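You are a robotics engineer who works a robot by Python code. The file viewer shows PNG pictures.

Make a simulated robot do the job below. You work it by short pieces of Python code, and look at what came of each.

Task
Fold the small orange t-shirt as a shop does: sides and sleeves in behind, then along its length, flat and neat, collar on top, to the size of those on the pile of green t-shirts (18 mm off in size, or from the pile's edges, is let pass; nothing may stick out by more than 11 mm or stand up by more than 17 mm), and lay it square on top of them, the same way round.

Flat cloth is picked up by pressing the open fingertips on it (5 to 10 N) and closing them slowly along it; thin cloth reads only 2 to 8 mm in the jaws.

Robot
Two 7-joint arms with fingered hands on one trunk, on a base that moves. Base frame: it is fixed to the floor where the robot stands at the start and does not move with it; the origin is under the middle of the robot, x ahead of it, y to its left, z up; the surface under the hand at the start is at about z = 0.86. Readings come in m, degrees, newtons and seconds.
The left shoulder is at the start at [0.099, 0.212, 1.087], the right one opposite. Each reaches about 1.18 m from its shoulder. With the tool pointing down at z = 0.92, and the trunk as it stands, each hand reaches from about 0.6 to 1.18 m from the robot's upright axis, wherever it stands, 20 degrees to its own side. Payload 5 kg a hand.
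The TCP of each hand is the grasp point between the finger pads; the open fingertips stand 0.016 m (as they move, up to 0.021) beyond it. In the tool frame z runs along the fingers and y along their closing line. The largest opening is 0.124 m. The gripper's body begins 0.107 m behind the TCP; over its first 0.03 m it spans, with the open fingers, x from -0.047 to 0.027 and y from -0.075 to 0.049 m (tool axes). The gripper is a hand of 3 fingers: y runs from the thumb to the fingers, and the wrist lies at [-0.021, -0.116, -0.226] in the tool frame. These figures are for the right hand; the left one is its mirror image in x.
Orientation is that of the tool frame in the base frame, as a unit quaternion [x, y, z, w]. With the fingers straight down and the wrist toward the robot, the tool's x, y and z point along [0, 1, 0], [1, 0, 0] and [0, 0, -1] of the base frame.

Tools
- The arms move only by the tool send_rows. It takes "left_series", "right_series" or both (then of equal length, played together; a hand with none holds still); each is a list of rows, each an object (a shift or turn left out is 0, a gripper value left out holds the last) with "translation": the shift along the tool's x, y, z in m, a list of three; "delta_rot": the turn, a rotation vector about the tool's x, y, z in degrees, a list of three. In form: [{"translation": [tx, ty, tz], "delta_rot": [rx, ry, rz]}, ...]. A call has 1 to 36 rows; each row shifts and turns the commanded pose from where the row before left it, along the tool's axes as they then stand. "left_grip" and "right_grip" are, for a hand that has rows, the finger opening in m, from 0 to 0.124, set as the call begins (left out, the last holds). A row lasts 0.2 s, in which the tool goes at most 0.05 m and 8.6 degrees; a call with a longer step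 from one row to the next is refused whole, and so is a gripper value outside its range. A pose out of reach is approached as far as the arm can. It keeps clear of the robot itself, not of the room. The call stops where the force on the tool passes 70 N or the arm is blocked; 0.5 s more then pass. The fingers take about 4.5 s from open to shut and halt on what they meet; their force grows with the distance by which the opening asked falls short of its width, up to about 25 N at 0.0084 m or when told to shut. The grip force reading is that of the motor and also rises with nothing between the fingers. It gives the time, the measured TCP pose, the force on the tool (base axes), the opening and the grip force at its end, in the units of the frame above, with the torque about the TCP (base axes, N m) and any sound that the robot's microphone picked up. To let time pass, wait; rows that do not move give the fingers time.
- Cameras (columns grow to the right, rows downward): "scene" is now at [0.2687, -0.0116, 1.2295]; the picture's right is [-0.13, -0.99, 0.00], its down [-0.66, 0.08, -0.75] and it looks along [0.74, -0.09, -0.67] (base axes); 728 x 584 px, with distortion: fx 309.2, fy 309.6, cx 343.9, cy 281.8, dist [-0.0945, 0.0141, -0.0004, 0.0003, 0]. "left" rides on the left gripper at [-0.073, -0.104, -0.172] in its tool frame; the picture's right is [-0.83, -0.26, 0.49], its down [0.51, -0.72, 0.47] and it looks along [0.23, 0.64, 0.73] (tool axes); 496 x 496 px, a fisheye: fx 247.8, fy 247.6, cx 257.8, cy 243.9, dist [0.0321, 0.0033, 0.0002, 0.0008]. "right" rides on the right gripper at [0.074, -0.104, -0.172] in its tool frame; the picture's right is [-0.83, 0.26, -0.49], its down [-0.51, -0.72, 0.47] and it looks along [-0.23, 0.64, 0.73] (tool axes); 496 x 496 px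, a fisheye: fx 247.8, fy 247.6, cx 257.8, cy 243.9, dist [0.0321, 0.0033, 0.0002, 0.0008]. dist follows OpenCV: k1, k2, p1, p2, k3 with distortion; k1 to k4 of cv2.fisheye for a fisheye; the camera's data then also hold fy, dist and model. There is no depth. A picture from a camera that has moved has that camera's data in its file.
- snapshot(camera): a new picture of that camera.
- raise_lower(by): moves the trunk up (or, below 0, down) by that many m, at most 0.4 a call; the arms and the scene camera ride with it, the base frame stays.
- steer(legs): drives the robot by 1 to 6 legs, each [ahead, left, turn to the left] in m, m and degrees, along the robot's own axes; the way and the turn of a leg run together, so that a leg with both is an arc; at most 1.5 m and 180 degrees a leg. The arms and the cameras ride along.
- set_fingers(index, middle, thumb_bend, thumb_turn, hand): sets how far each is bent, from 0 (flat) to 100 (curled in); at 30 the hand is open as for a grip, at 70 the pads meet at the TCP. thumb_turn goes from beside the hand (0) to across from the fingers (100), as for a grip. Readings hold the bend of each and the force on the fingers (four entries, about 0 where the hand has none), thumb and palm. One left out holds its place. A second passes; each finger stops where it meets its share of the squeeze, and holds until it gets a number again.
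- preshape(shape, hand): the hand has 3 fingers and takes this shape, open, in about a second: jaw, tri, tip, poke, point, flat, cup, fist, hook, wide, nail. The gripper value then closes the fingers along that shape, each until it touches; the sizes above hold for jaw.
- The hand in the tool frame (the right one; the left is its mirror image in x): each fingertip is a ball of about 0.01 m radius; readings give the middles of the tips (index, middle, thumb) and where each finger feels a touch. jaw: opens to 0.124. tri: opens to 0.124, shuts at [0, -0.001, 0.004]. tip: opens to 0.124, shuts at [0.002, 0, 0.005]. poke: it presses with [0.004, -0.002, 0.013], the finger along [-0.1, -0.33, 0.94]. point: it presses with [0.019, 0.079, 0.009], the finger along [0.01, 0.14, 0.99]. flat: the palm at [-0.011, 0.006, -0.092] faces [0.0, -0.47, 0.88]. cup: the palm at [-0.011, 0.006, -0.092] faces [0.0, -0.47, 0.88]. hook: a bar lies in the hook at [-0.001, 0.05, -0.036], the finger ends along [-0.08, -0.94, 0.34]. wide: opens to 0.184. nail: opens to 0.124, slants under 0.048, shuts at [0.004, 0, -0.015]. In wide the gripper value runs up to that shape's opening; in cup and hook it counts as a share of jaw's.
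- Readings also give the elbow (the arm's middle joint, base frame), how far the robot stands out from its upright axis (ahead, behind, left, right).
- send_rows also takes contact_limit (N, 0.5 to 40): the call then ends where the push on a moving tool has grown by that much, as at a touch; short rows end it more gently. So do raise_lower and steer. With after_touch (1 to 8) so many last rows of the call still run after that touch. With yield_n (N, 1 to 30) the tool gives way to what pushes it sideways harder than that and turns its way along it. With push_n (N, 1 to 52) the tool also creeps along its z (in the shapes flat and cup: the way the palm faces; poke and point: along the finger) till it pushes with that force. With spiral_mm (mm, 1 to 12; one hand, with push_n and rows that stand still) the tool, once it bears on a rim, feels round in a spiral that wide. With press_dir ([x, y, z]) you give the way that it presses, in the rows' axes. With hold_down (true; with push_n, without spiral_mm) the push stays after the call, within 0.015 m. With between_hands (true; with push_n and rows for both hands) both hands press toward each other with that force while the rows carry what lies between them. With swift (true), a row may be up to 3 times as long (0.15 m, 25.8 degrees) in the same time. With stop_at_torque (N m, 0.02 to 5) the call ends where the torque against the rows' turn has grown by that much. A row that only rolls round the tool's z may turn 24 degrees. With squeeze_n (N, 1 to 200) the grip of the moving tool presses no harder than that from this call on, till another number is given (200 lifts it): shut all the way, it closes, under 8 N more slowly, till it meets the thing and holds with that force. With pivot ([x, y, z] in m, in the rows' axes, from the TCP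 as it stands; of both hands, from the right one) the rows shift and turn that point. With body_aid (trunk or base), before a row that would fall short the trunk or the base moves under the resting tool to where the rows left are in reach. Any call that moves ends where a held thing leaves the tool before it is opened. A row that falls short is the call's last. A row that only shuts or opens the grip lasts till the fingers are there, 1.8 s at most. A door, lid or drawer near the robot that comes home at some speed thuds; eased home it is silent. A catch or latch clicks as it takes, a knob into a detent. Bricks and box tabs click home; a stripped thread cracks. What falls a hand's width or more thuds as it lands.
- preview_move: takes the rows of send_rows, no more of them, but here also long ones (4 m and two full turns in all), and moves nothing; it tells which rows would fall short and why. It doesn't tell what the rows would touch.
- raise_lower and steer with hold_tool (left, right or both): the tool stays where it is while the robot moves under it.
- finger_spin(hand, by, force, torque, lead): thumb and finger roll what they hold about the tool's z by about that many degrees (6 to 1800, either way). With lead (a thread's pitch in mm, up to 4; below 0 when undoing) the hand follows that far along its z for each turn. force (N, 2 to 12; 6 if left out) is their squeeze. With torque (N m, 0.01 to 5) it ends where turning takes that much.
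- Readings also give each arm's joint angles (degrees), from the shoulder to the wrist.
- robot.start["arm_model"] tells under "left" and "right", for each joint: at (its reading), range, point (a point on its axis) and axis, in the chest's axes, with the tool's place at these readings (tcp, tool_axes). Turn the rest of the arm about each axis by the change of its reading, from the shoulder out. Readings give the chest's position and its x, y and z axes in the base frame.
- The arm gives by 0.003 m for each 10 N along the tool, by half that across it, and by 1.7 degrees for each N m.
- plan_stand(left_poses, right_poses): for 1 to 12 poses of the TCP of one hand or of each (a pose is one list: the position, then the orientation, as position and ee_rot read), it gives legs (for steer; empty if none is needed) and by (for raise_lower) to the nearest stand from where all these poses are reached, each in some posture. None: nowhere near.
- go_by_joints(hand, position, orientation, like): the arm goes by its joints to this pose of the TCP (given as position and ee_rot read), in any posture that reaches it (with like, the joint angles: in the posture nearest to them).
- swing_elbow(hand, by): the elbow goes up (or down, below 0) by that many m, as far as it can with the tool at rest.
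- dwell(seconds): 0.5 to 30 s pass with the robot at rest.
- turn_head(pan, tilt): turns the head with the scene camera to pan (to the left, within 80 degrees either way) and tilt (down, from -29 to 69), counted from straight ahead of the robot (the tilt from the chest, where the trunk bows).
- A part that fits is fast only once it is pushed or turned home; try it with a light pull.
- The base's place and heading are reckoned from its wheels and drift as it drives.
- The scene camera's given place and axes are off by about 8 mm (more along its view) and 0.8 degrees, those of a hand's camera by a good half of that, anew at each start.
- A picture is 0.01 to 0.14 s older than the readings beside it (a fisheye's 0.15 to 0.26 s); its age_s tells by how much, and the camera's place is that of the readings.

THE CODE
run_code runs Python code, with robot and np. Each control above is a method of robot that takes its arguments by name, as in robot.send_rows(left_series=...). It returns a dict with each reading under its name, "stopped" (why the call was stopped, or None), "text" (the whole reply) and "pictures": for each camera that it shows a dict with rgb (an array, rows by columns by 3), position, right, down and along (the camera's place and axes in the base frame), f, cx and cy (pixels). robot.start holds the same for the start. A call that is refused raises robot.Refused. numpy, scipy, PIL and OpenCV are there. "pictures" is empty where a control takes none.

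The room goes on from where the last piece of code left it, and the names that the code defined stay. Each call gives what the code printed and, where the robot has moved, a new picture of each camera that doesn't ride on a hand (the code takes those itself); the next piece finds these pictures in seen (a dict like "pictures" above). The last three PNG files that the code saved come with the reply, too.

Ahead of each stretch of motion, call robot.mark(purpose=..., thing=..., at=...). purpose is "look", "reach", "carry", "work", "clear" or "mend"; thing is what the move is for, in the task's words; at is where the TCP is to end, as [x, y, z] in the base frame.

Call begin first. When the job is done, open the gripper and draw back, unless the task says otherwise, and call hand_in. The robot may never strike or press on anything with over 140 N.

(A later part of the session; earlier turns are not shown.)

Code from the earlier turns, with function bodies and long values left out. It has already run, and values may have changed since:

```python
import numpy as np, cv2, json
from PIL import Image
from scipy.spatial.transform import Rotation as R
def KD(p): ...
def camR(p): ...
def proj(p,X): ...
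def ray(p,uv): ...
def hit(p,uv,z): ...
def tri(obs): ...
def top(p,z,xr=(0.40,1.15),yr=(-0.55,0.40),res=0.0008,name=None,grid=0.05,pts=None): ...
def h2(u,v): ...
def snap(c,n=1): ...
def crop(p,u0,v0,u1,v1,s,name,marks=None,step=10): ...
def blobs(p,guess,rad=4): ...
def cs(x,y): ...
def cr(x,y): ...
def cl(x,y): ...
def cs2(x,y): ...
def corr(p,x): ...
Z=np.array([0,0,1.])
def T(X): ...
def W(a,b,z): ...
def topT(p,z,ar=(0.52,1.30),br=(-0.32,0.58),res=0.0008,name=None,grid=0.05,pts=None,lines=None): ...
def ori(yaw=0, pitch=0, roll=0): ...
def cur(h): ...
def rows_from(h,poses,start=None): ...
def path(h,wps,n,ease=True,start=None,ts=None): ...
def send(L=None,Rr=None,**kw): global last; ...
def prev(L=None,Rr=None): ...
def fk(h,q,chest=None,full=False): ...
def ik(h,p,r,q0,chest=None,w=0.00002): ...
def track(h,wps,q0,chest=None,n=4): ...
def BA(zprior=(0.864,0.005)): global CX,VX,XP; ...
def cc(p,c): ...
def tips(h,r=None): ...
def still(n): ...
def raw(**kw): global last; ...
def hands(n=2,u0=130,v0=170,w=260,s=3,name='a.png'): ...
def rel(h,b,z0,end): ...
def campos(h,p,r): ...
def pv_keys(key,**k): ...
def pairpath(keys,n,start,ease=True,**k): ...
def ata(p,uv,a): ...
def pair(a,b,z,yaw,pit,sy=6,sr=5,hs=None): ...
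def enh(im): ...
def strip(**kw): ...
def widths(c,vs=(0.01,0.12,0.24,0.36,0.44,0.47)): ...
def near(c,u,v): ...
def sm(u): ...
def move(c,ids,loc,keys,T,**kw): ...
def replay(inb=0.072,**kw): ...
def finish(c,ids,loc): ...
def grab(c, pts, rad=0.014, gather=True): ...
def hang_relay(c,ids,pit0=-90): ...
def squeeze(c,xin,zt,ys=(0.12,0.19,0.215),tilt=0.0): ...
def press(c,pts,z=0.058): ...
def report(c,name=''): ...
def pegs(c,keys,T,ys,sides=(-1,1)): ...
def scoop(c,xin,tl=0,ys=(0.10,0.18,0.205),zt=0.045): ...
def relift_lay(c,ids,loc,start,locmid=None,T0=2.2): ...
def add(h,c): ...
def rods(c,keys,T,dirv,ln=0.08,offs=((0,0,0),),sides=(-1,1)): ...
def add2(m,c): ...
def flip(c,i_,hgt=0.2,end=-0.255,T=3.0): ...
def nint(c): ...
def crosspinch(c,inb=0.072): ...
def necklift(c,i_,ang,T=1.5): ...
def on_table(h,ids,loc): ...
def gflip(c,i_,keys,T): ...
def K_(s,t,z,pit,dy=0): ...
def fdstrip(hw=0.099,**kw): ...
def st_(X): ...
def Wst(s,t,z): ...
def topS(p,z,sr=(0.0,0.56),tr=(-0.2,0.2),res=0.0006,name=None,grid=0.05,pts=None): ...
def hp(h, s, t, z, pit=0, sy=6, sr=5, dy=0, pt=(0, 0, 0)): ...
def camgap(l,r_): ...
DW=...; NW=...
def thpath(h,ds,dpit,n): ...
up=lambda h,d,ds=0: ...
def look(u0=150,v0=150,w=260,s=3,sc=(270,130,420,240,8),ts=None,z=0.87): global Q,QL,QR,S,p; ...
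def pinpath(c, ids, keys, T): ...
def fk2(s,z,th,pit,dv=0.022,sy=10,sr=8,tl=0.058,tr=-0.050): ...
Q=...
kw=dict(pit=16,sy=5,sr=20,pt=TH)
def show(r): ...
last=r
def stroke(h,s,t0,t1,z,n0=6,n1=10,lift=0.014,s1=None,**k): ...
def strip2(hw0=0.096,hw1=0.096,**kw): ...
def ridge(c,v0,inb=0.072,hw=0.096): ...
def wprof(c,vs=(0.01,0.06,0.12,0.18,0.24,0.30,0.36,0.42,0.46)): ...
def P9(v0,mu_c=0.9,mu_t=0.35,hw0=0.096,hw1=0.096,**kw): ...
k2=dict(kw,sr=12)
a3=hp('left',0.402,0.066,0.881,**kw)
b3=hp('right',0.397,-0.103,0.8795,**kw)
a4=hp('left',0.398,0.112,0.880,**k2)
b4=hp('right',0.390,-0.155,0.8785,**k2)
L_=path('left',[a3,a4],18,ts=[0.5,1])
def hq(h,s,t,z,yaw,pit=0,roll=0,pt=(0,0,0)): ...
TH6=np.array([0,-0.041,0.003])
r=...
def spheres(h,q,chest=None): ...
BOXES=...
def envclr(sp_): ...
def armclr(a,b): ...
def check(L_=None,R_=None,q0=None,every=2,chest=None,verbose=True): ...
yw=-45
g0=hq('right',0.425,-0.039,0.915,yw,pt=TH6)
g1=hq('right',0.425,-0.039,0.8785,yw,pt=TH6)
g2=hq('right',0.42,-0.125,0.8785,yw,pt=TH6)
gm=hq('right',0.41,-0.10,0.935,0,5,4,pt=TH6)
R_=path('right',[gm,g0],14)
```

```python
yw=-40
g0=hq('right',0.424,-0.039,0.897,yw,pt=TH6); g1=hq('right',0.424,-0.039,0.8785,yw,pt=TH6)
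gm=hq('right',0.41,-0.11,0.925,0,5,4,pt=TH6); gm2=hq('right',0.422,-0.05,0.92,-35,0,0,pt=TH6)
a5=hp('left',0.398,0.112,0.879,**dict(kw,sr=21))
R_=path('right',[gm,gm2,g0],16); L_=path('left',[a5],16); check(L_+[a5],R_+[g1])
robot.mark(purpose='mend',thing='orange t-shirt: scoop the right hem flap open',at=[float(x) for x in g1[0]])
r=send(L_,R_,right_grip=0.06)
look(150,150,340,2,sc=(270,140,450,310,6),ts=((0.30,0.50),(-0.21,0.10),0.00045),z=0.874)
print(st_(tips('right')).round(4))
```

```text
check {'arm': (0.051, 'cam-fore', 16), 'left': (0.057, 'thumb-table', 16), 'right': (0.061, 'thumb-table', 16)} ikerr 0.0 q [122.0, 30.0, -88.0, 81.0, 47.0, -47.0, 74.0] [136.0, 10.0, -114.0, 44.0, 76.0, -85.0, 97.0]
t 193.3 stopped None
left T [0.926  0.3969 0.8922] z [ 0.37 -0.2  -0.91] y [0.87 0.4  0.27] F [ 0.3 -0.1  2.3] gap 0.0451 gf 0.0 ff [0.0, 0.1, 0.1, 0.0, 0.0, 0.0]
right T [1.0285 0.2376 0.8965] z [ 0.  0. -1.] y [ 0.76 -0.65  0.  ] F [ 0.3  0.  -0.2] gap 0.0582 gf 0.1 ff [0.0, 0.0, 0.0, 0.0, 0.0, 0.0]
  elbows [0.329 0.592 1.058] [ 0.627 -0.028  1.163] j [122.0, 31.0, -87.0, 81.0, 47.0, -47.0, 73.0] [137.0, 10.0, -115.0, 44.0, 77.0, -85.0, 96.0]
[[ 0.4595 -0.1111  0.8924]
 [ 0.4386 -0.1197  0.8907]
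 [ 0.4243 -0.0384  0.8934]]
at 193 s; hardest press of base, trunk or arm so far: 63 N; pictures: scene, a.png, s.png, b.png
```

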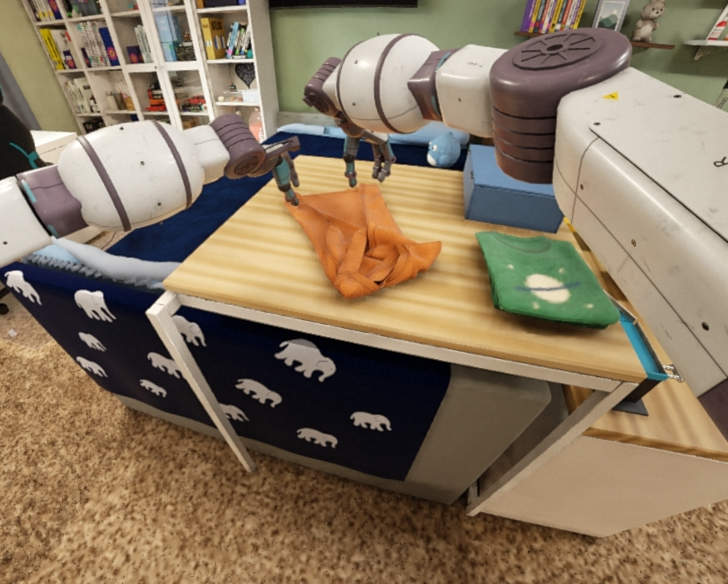

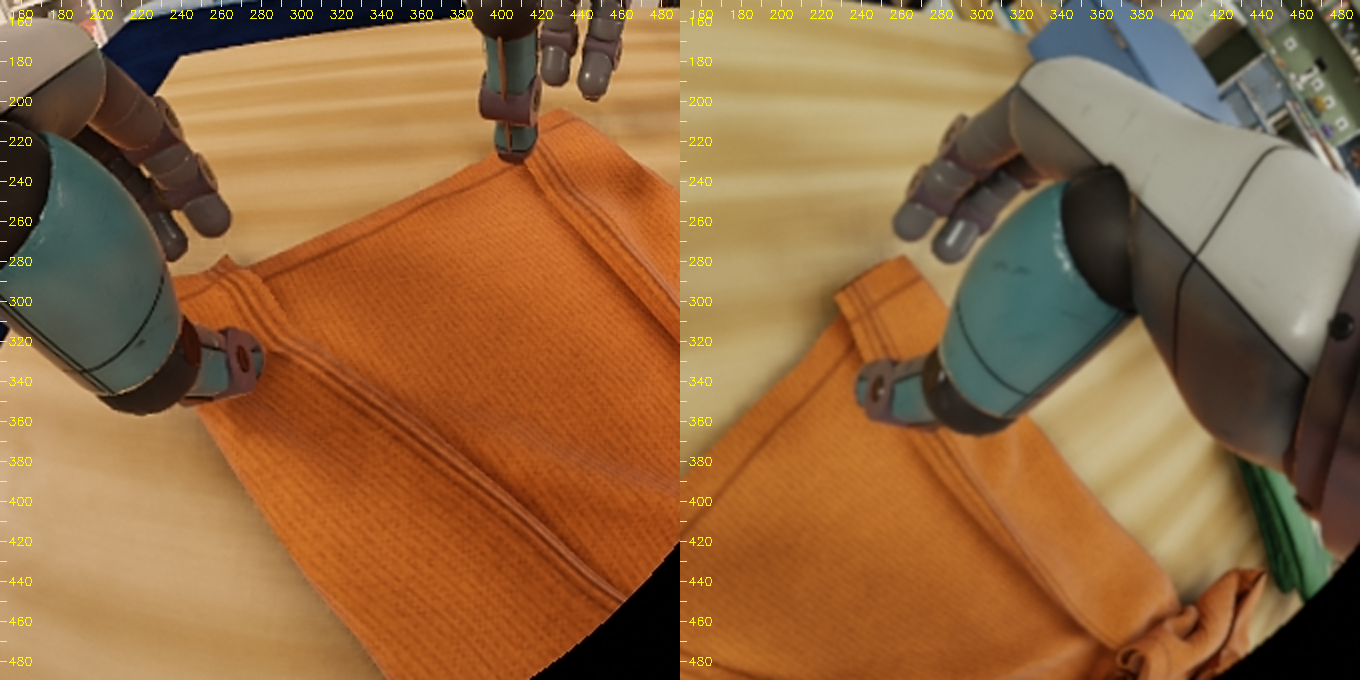

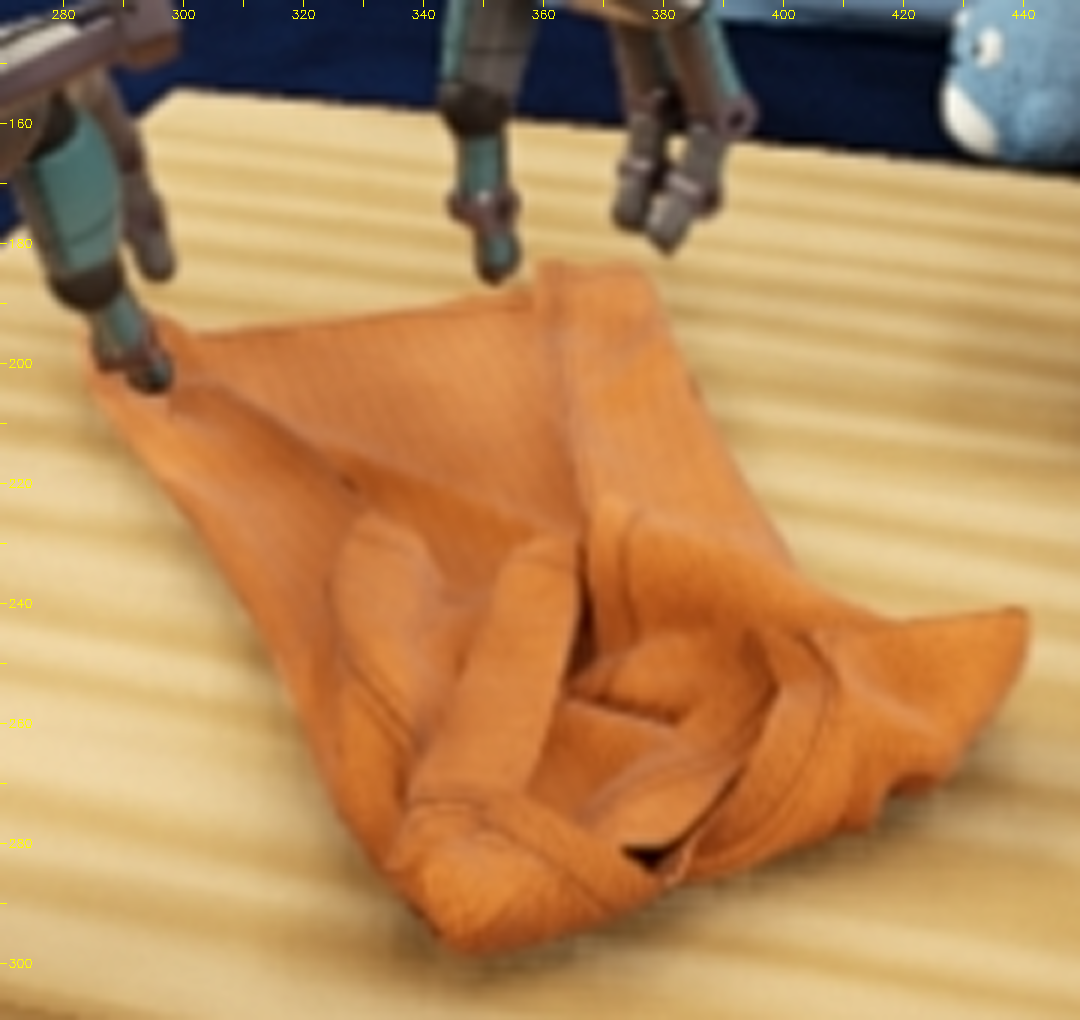

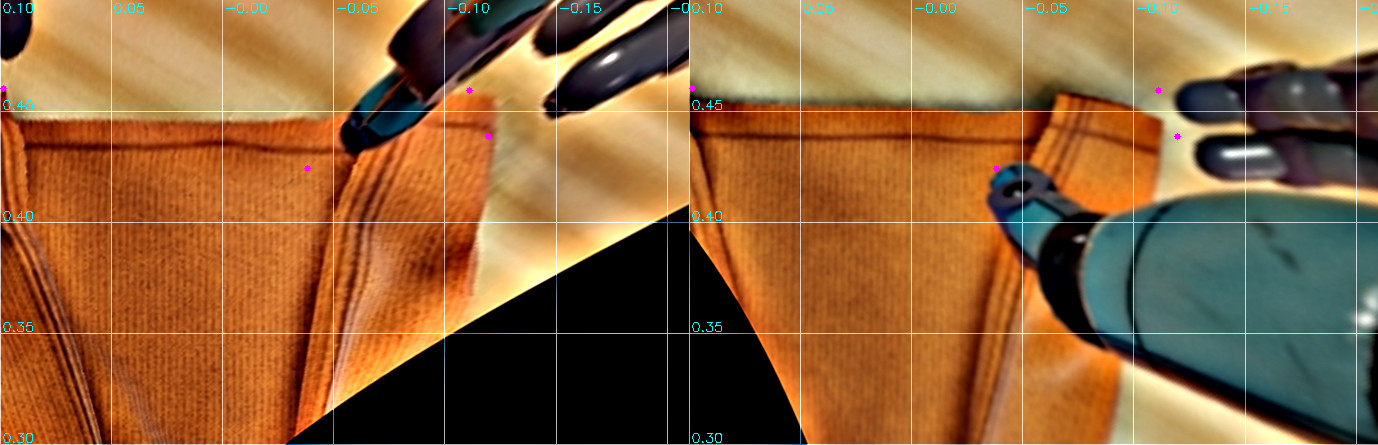

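```python
TH8=np.array([0,-0.051,0.0025])
g0=hq('right',0.412,-0.033,0.892,yw,3,pt=TH8); g1=hq('right',0.412,-0.033,0.879,yw,3,pt=TH8); g2=hq('right',0.405,-0.085,0.879,yw,3,pt=TH8)
R_=path('right',[g0],5)+path('right',[g1],4,start=g0); R2=path('right',[g2],9,start=g1); check(None,R_+R2)
r=send(None,R_,right_grip=0.08); print(st_(tips('right')).round(4))
r=send(None,R2)
look(150,150,340,2,sc=(270,140,450,310,6))
print(st_(tips('right')).round(4))
```

```text
check {'arm': (0.052, 'cam-fore', 8), 'left': (0.057, 'thumb-table', 0), 'right': (0.061, 'thumb-table', 17)} ikerr 0.0 q [122.0, 31.0, -87.0, 81.0, 47.0, -47.0, 73.0] [138.0, 16.0, -117.0, 51.0, 74.0, -83.0, 99.0]
t 195.4 stopped None
left T [0.9264 0.3966 0.8924] z [ 0.37 -0.2  -0.91] y [0.87 0.4  0.27] F [-0.1 -0.   3. ] gap 0.0438 gf 0.0 ff [0.0, 0.1, 0.0, 0.0, 0.0, 0.1]
right T [1.022  0.2293 0.8798] z [ 0.04 -0.03 -1.  ] y [ 0.77 -0.64  0.05] F [ 0.2  0.3 -0.1] gap 0.0768 gf 0.1 ff [0.0, 0.0, 0.0, 0.1, 0.0, 0.1]
  elbows [0.33  0.592 1.057] [ 0.631 -0.042  1.165] j [122.0, 30.0, -87.0, 81.0, 47.0, -47.0, 73.0] [138.0, 12.0, -118.0, 49.0, 76.0, -84.0, 100.0]
[[ 0.4548 -0.1241  0.8772]
 [ 0.4312 -0.1318  0.8774]
 [ 0.4123 -0.0331  0.8745]]
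t 197.7 stopped None
left T [0.9265 0.3967 0.8921] z [ 0.37 -0.2  -0.91] y [0.87 0.4  0.27] F [0.  0.  3.5] gap 0.0448 gf 0.0 ff [0.1, 0.1, 0.1, 0.0, 0.1, 0.0]
right T [1.0419 0.1817 0.8809] z [ 0.04 -0.04 -1.  ] y [ 0.77 -0.64  0.06] F [ 0.1  0.4 -0.5] gap 0.0771 gf 0.1 ff [0.0, 0.0, 0.0, 0.1, 0.1, 0.0]
  elbows [0.33  0.591 1.058] [ 0.637 -0.076  1.169] j [122.0, 30.0, -87.0, 81.0, 47.0, -47.0, 73.0] [138.0, 16.0, -118.0, 51.0, 75.0, -83.0, 99.0]
[[ 0.4482 -0.1752  0.8787]
 [ 0.4246 -0.1829  0.879 ]
 [ 0.4057 -0.0842  0.8751]]
at 198 s; hardest press of base, trunk or arm so far: 63 N; pictures: scene, a.png, s.png
```

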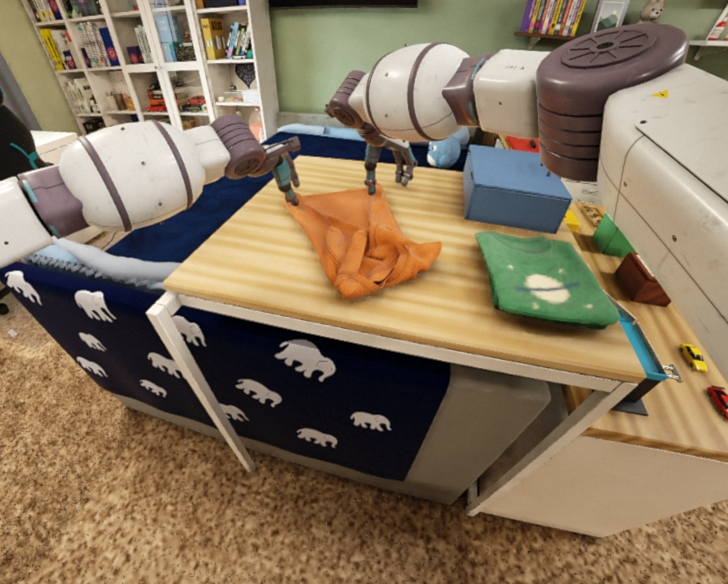

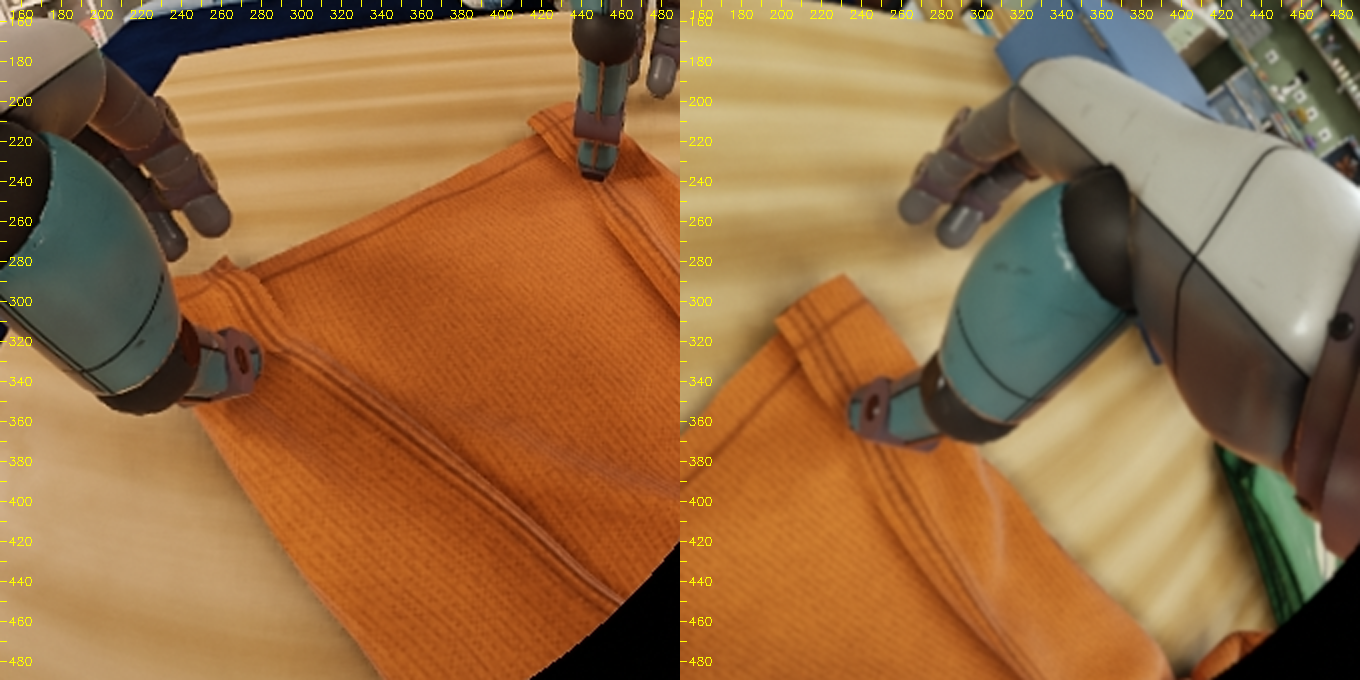

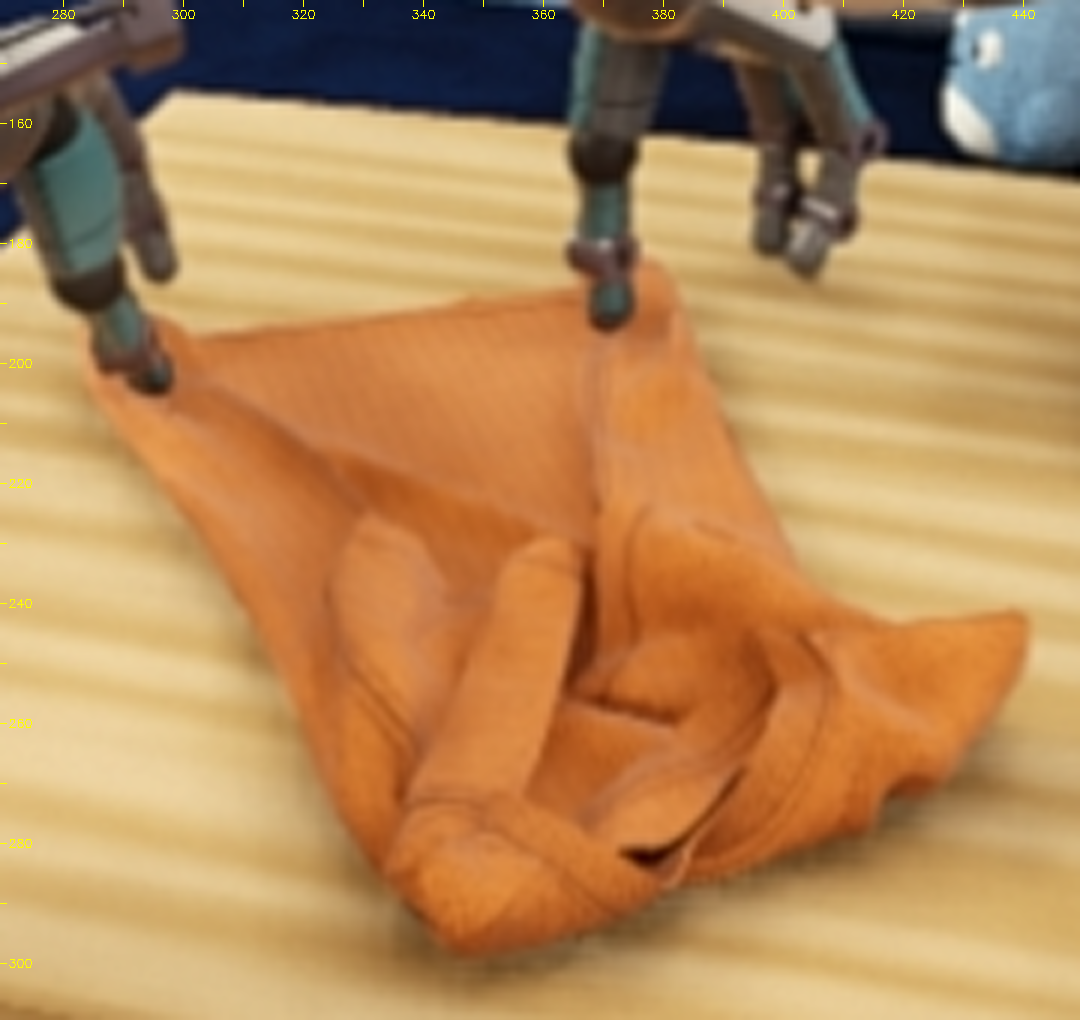

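```python
gu=hq('right',0.410,-0.070,0.889,yw,4,pt=TH8); g0=hq('right',0.415,-0.052,0.8805,yw,4,pt=TH8)
r=send(None,path('right',[gu,g0],6))
rr=cur('right')[1]; dn=[{'translation':[float(v) for v in rr.inv().apply([0,0,-0.001])]}]*9
r=raw(right_series=dn,contact_limit=1.0); print(st_(tips('right')).round(4))
look(150,150,340,2,sc=(270,140,450,310,6))
```

```text
t 199.3 stopped None
left T [0.9265 0.3968 0.8925] z [ 0.37 -0.2  -0.91] y [0.87 0.4  0.27] F [0.1 0.5 3.9] gap 0.0426 gf 0.1 ff [0.0, 0.1, 0.1, 0.1, 0.1, 0.0]
right T [1.0346 0.2145 0.8823] z [ 0.05 -0.04 -1.  ] y [ 0.77 -0.64  0.07] F [ 0.3  0.3 -0.4] gap 0.0771 gf 0.0 ff [0.0, 0.0, 0.0, 0.0, 0.1, 0.1]
  elbows [0.33  0.591 1.058] [ 0.632 -0.048  1.163] j [122.0, 30.0, -87.0, 81.0, 47.0, -47.0, 73.0] [138.0, 12.0, -117.0, 48.0, 74.0, -84.0, 99.0]
t 201.3 stopped stopped in row 7 (right hand): the force on the tool changed by as much as was asked; the commanded pose now lies on the row's line, as far along as the tool got
left T [0.9266 0.3969 0.8925] z [ 0.38 -0.19 -0.91] y [0.87 0.4  0.27] F [0.1 0.  2.3] gap 0.0442 gf 0.1 ff [0.0, 0.0, 0.0, 0.1, 0.1, 0.0]
right T [1.0342 0.2141 0.8774] z [ 0.05 -0.04 -1.  ] y [ 0.77 -0.64  0.07] F [0.5 0.3 0. ] gap 0.0771 gf 0.1 ff [0.1, 0.0, 0.0, 0.1, 0.0, 0.1]
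  elbows [0.33  0.591 1.058] [ 0.632 -0.049  1.161] j [122.0, 30.0, -87.0, 81.0, 47.0, -47.0, 73.0] [137.0, 12.0, -117.0, 48.0, 74.0, -84.0, 99.0]
[[ 0.4578 -0.1433  0.8756]
 [ 0.4342 -0.151   0.8759]
 [ 0.4152 -0.0524  0.8711]]
at 201 s; hardest press of base, trunk or arm so far: 63 N; pictures: scene, a.png, s.png
```

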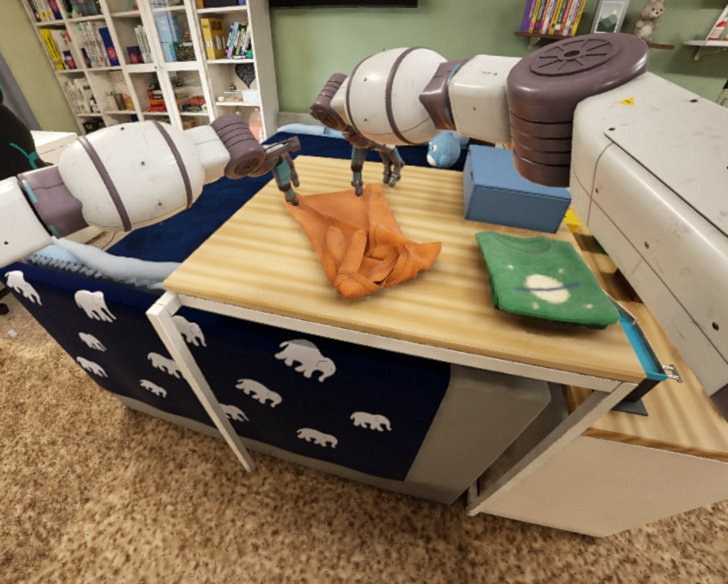

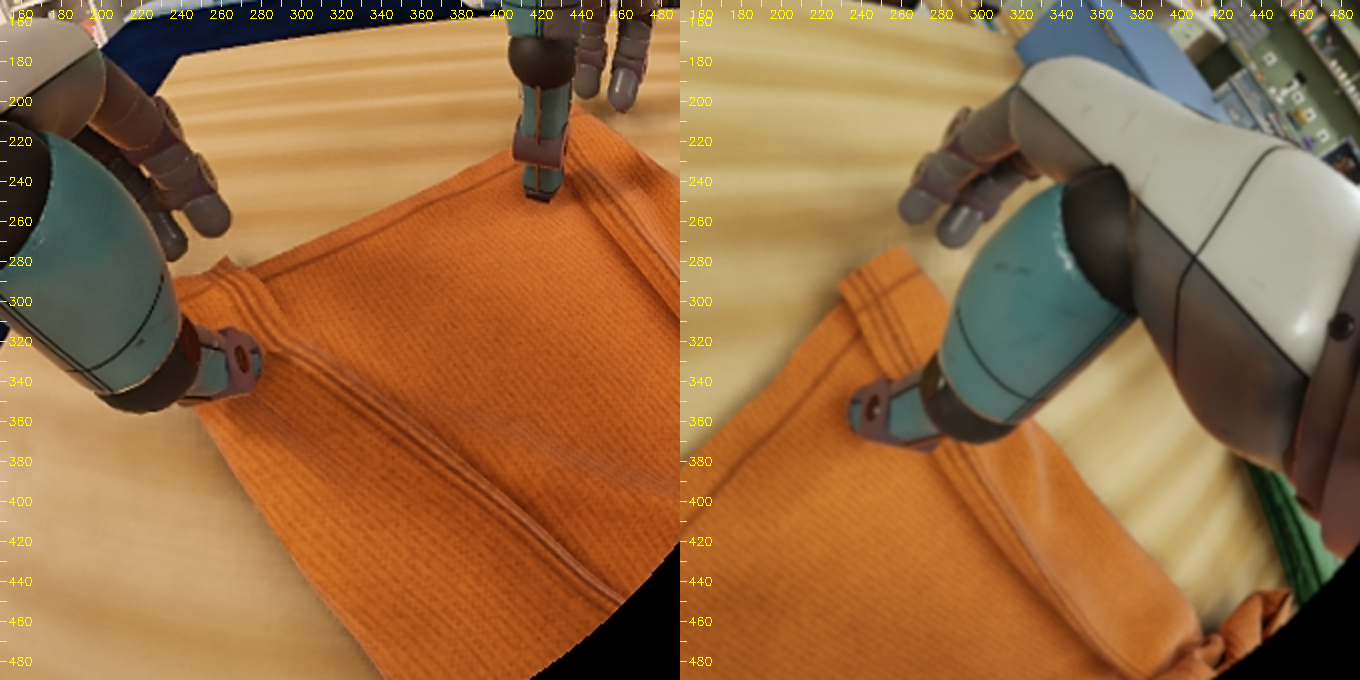

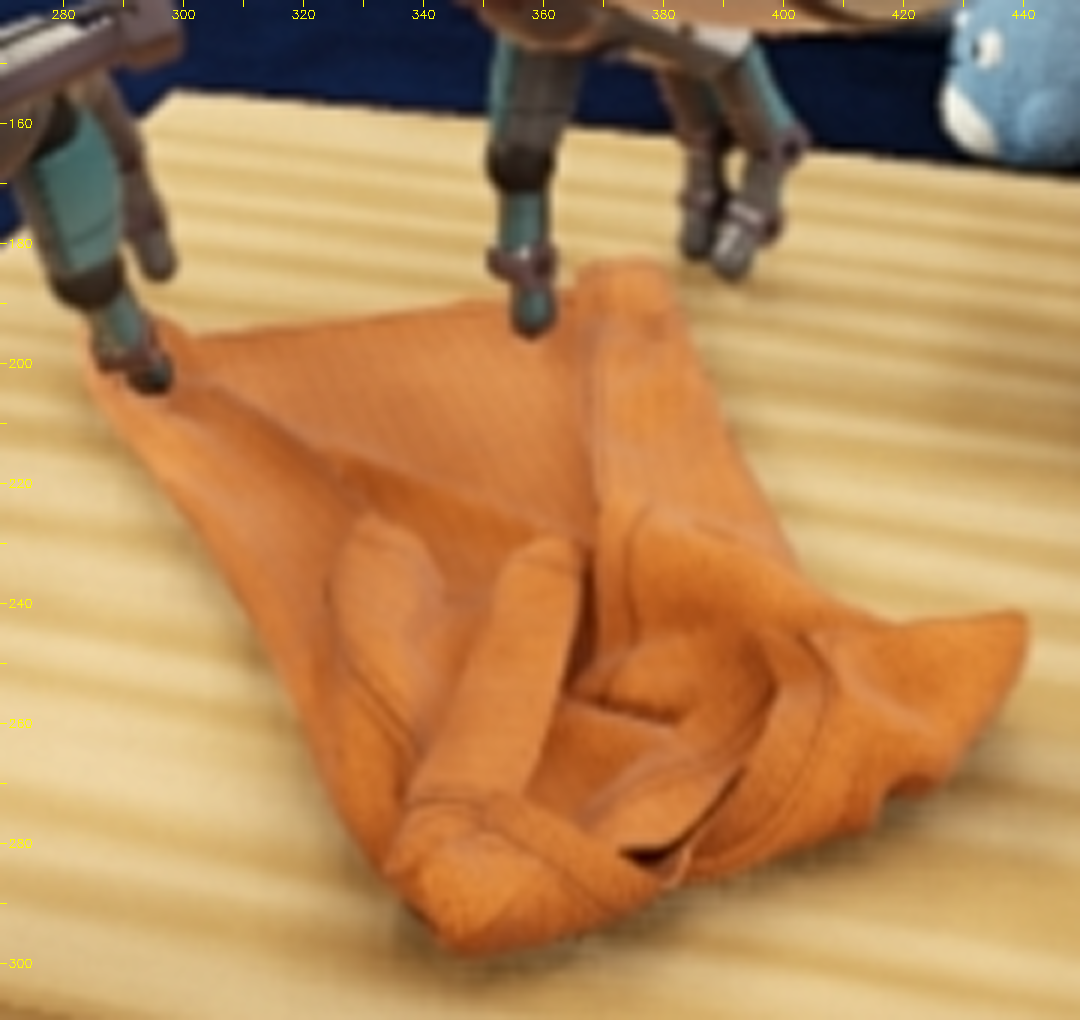

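```python
P0_,R0_=cur('right')
r=send(None,path('right',[(P0_-0.07*NW-0.004*DW,R0_)],13)); print(st_(tips('right')).round(4))
look(150,150,340,2,sc=(270,140,450,310,6))
```

```text
t 204.3 stopped None
left T [0.9273 0.3971 0.8922] z [ 0.38 -0.19 -0.91] y [0.87 0.4  0.27] F [ 0.3 -0.4 -0.1] gap 0.0451 gf 0.1 ff [0.0, 0.1, 0.0, 0.0, 0.0, 0.0]
right T [1.066  0.1525 0.8767] z [ 0.05 -0.04 -1.  ] y [ 0.77 -0.64  0.06] F [-0.   0.6 -0.3] gap 0.0774 gf 0.1 ff [0.1, 0.0, 0.1, 0.0, 0.1, 0.0]
  elbows [0.33  0.593 1.057] [ 0.641 -0.087  1.16 ] j [122.0, 30.0, -87.0, 81.0, 46.0, -47.0, 74.0] [137.0, 17.0, -118.0, 49.0, 73.0, -81.0, 96.0]
[[ 0.4545 -0.2126  0.8749]
 [ 0.4309 -0.2203  0.8751]
 [ 0.4112 -0.1238  0.8708]]
at 204 s; hardest press of base, trunk or arm so far: 63 N; pictures: scene, a.png, s.png
```

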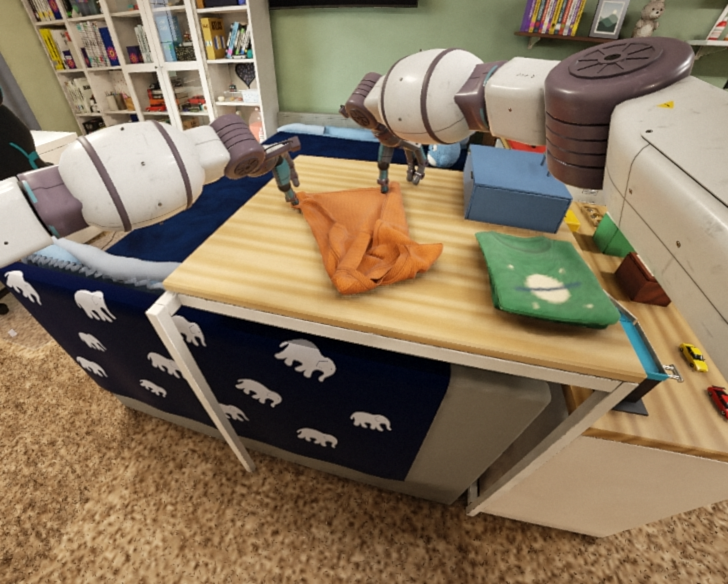

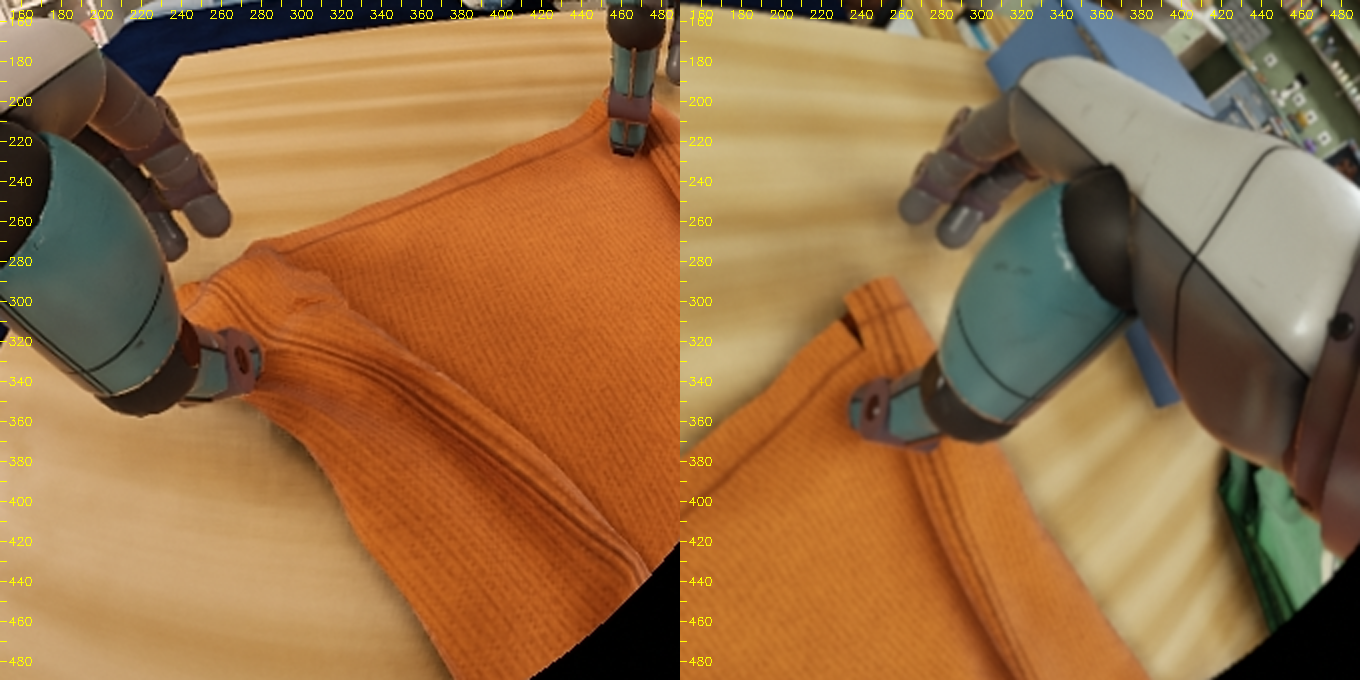

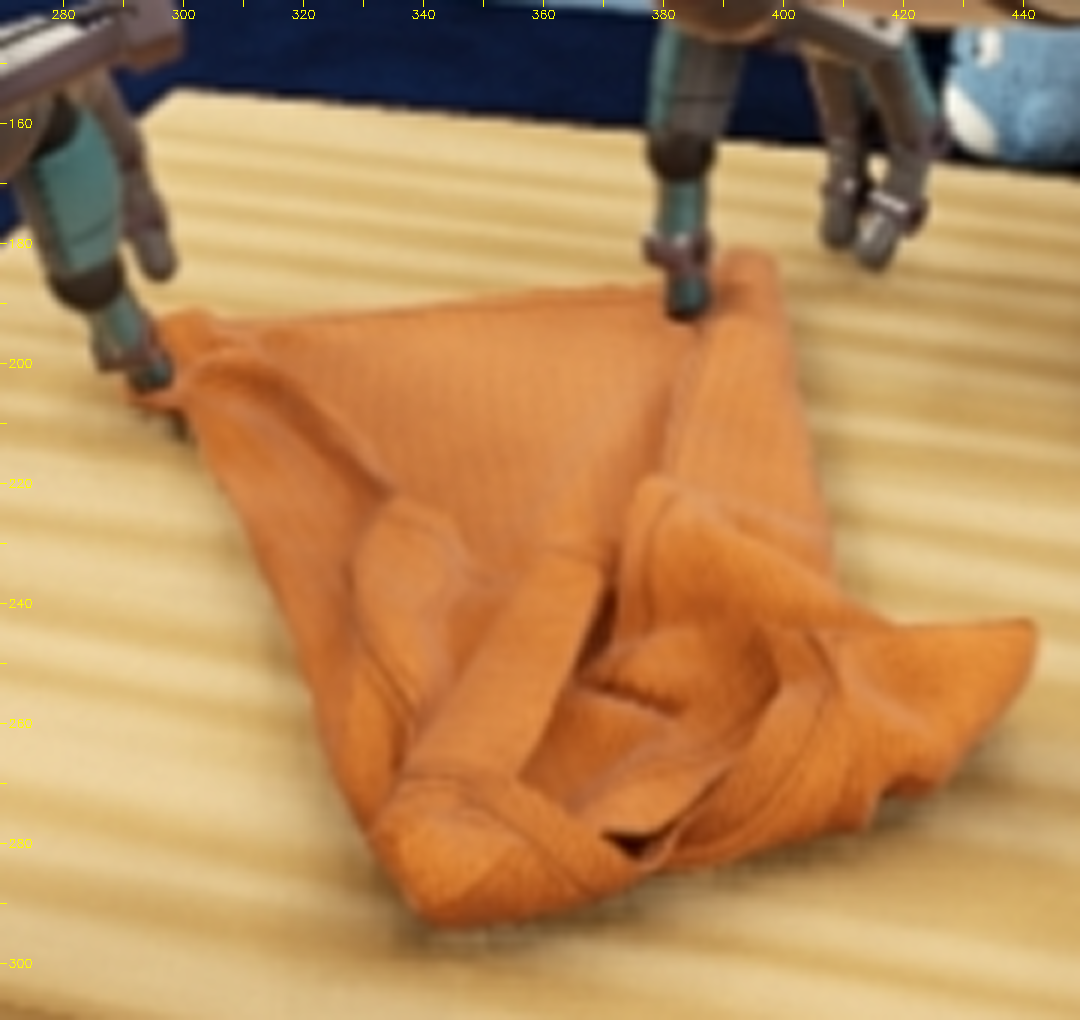

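```python
Q5={c:snap(c,8) for c in ('left','right')}; QL=cc(Q5['left'],'left'); QR=cc(Q5['right'],'right')
Image.fromarray(np.hstack([enh(crop(Q5['left'],210,240,380,410,5,None)),enh(crop(Q5['right'],170,250,340,420,5,None))])).save('a.png')
pts=np.vstack([st_(tips(h)) for h in Q]); print(pts.round(3))
Image.fromarray(np.vstack([enh(topS(q,0.874,(0.28,0.50),(-0.24,0.18),0.0004,pts=pts,grid=0.02)) for q in (QL,QR)])).save('b.png')
Image.fromarray(cv2.resize(Q5['right']['rgb'],None,fx=2,fy=2)).save('c.png')
```

```text
[[ 0.461  0.098  0.899]
 [ 0.465  0.123  0.891]
 [ 0.4    0.113  0.88 ]
 [ 0.455 -0.213  0.875]
 [ 0.431 -0.22   0.875]
 [ 0.411 -0.124  0.871]]
at 204 s; hardest press of base, trunk or arm so far: 63 N; pictures: a.png, b.png, c.png
```

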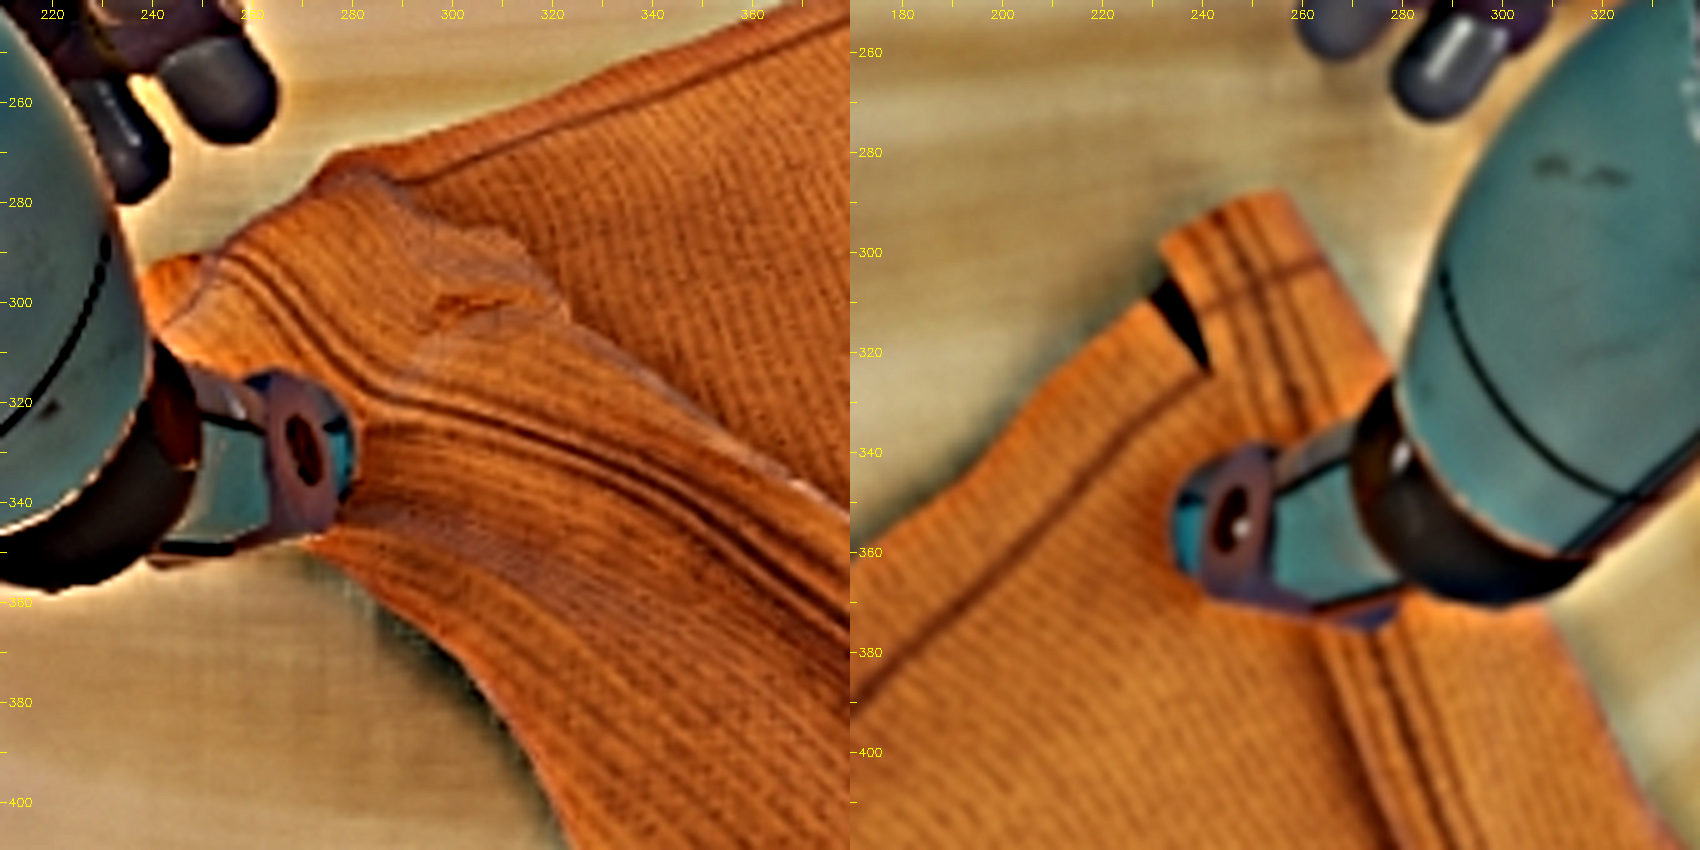

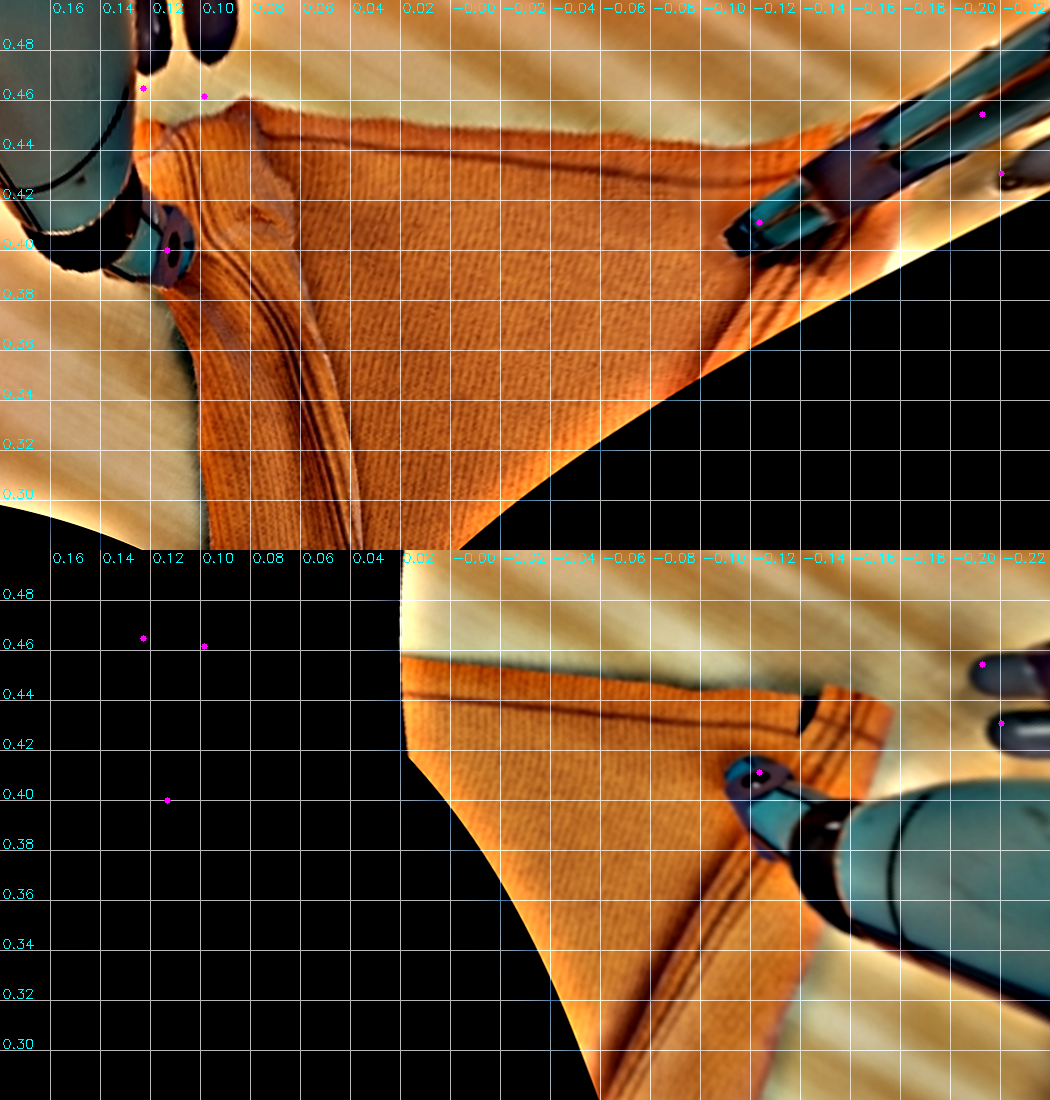

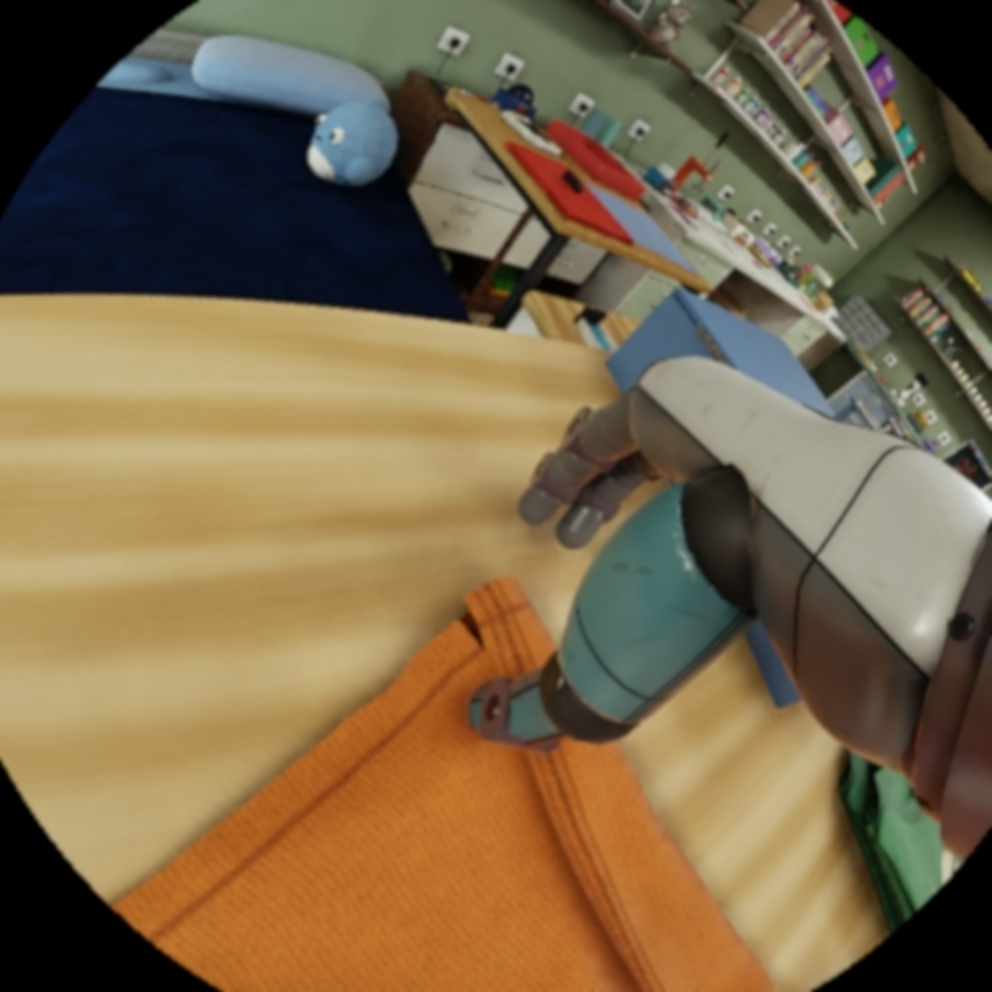

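```python
P0_,R0_=cur('right')
g=(P0_-0.008*NW-0.007*DW+Z*0.0015,R.from_rotvec(R0_.apply([1,0,0])*np.radians(2))*R0_); print(g[1].apply([0,1,0]))
robot.mark(purpose='mend',thing='orange t-shirt: clamp the right hem corner',at=[float(x) for x in g[0]])
r=send(None,path('right',[g],6)+[g]*10,right_grip=0.0); print(st_(tips('right')).round(4),last['right_fingertips'])
look(150,150,340,2,sc=(270,140,450,310,6))
```

```text
[ 0.46781979 -0.88334374  0.02912868]
t 208.1 stopped None
left T [0.9271 0.3973 0.8922] z [ 0.38 -0.19 -0.91] y [0.87 0.4  0.27] F [ 0.1 -0.5 -0.2] gap 0.0451 gf 0.1 ff [0.1, 0.1, 0.0, 0.1, 0.1, 0.1]
right T [1.0643 0.1418 0.8787] z [ 0.03 -0.03 -1.  ] y [ 0.77 -0.64  0.04] F [-0.2  0.8  0.1] gap 0.0 gf 25.2 ff [0.0, 0.1, 0.0, 0.1, 0.1, 0.1]
  elbows [0.33  0.593 1.057] [ 0.642 -0.101  1.162] j [122.0, 30.0, -87.0, 81.0, 46.0, -47.0, 74.0] [138.0, 19.0, -117.0, 50.0, 74.0, -82.0, 95.0]
[[ 0.4318 -0.1785  0.8732]
 [ 0.4085 -0.1876  0.8752]
 [ 0.4176 -0.1662  0.8744]] [[0.0092, 0.0037, 0.0056], [-0.0158, 0.0043, 0.0037], [0.0001, -0.0127, 0.0038]]
at 208 s; hardest press of base, trunk or arm so far: 63 N; pictures: scene, a.png, s.png
```

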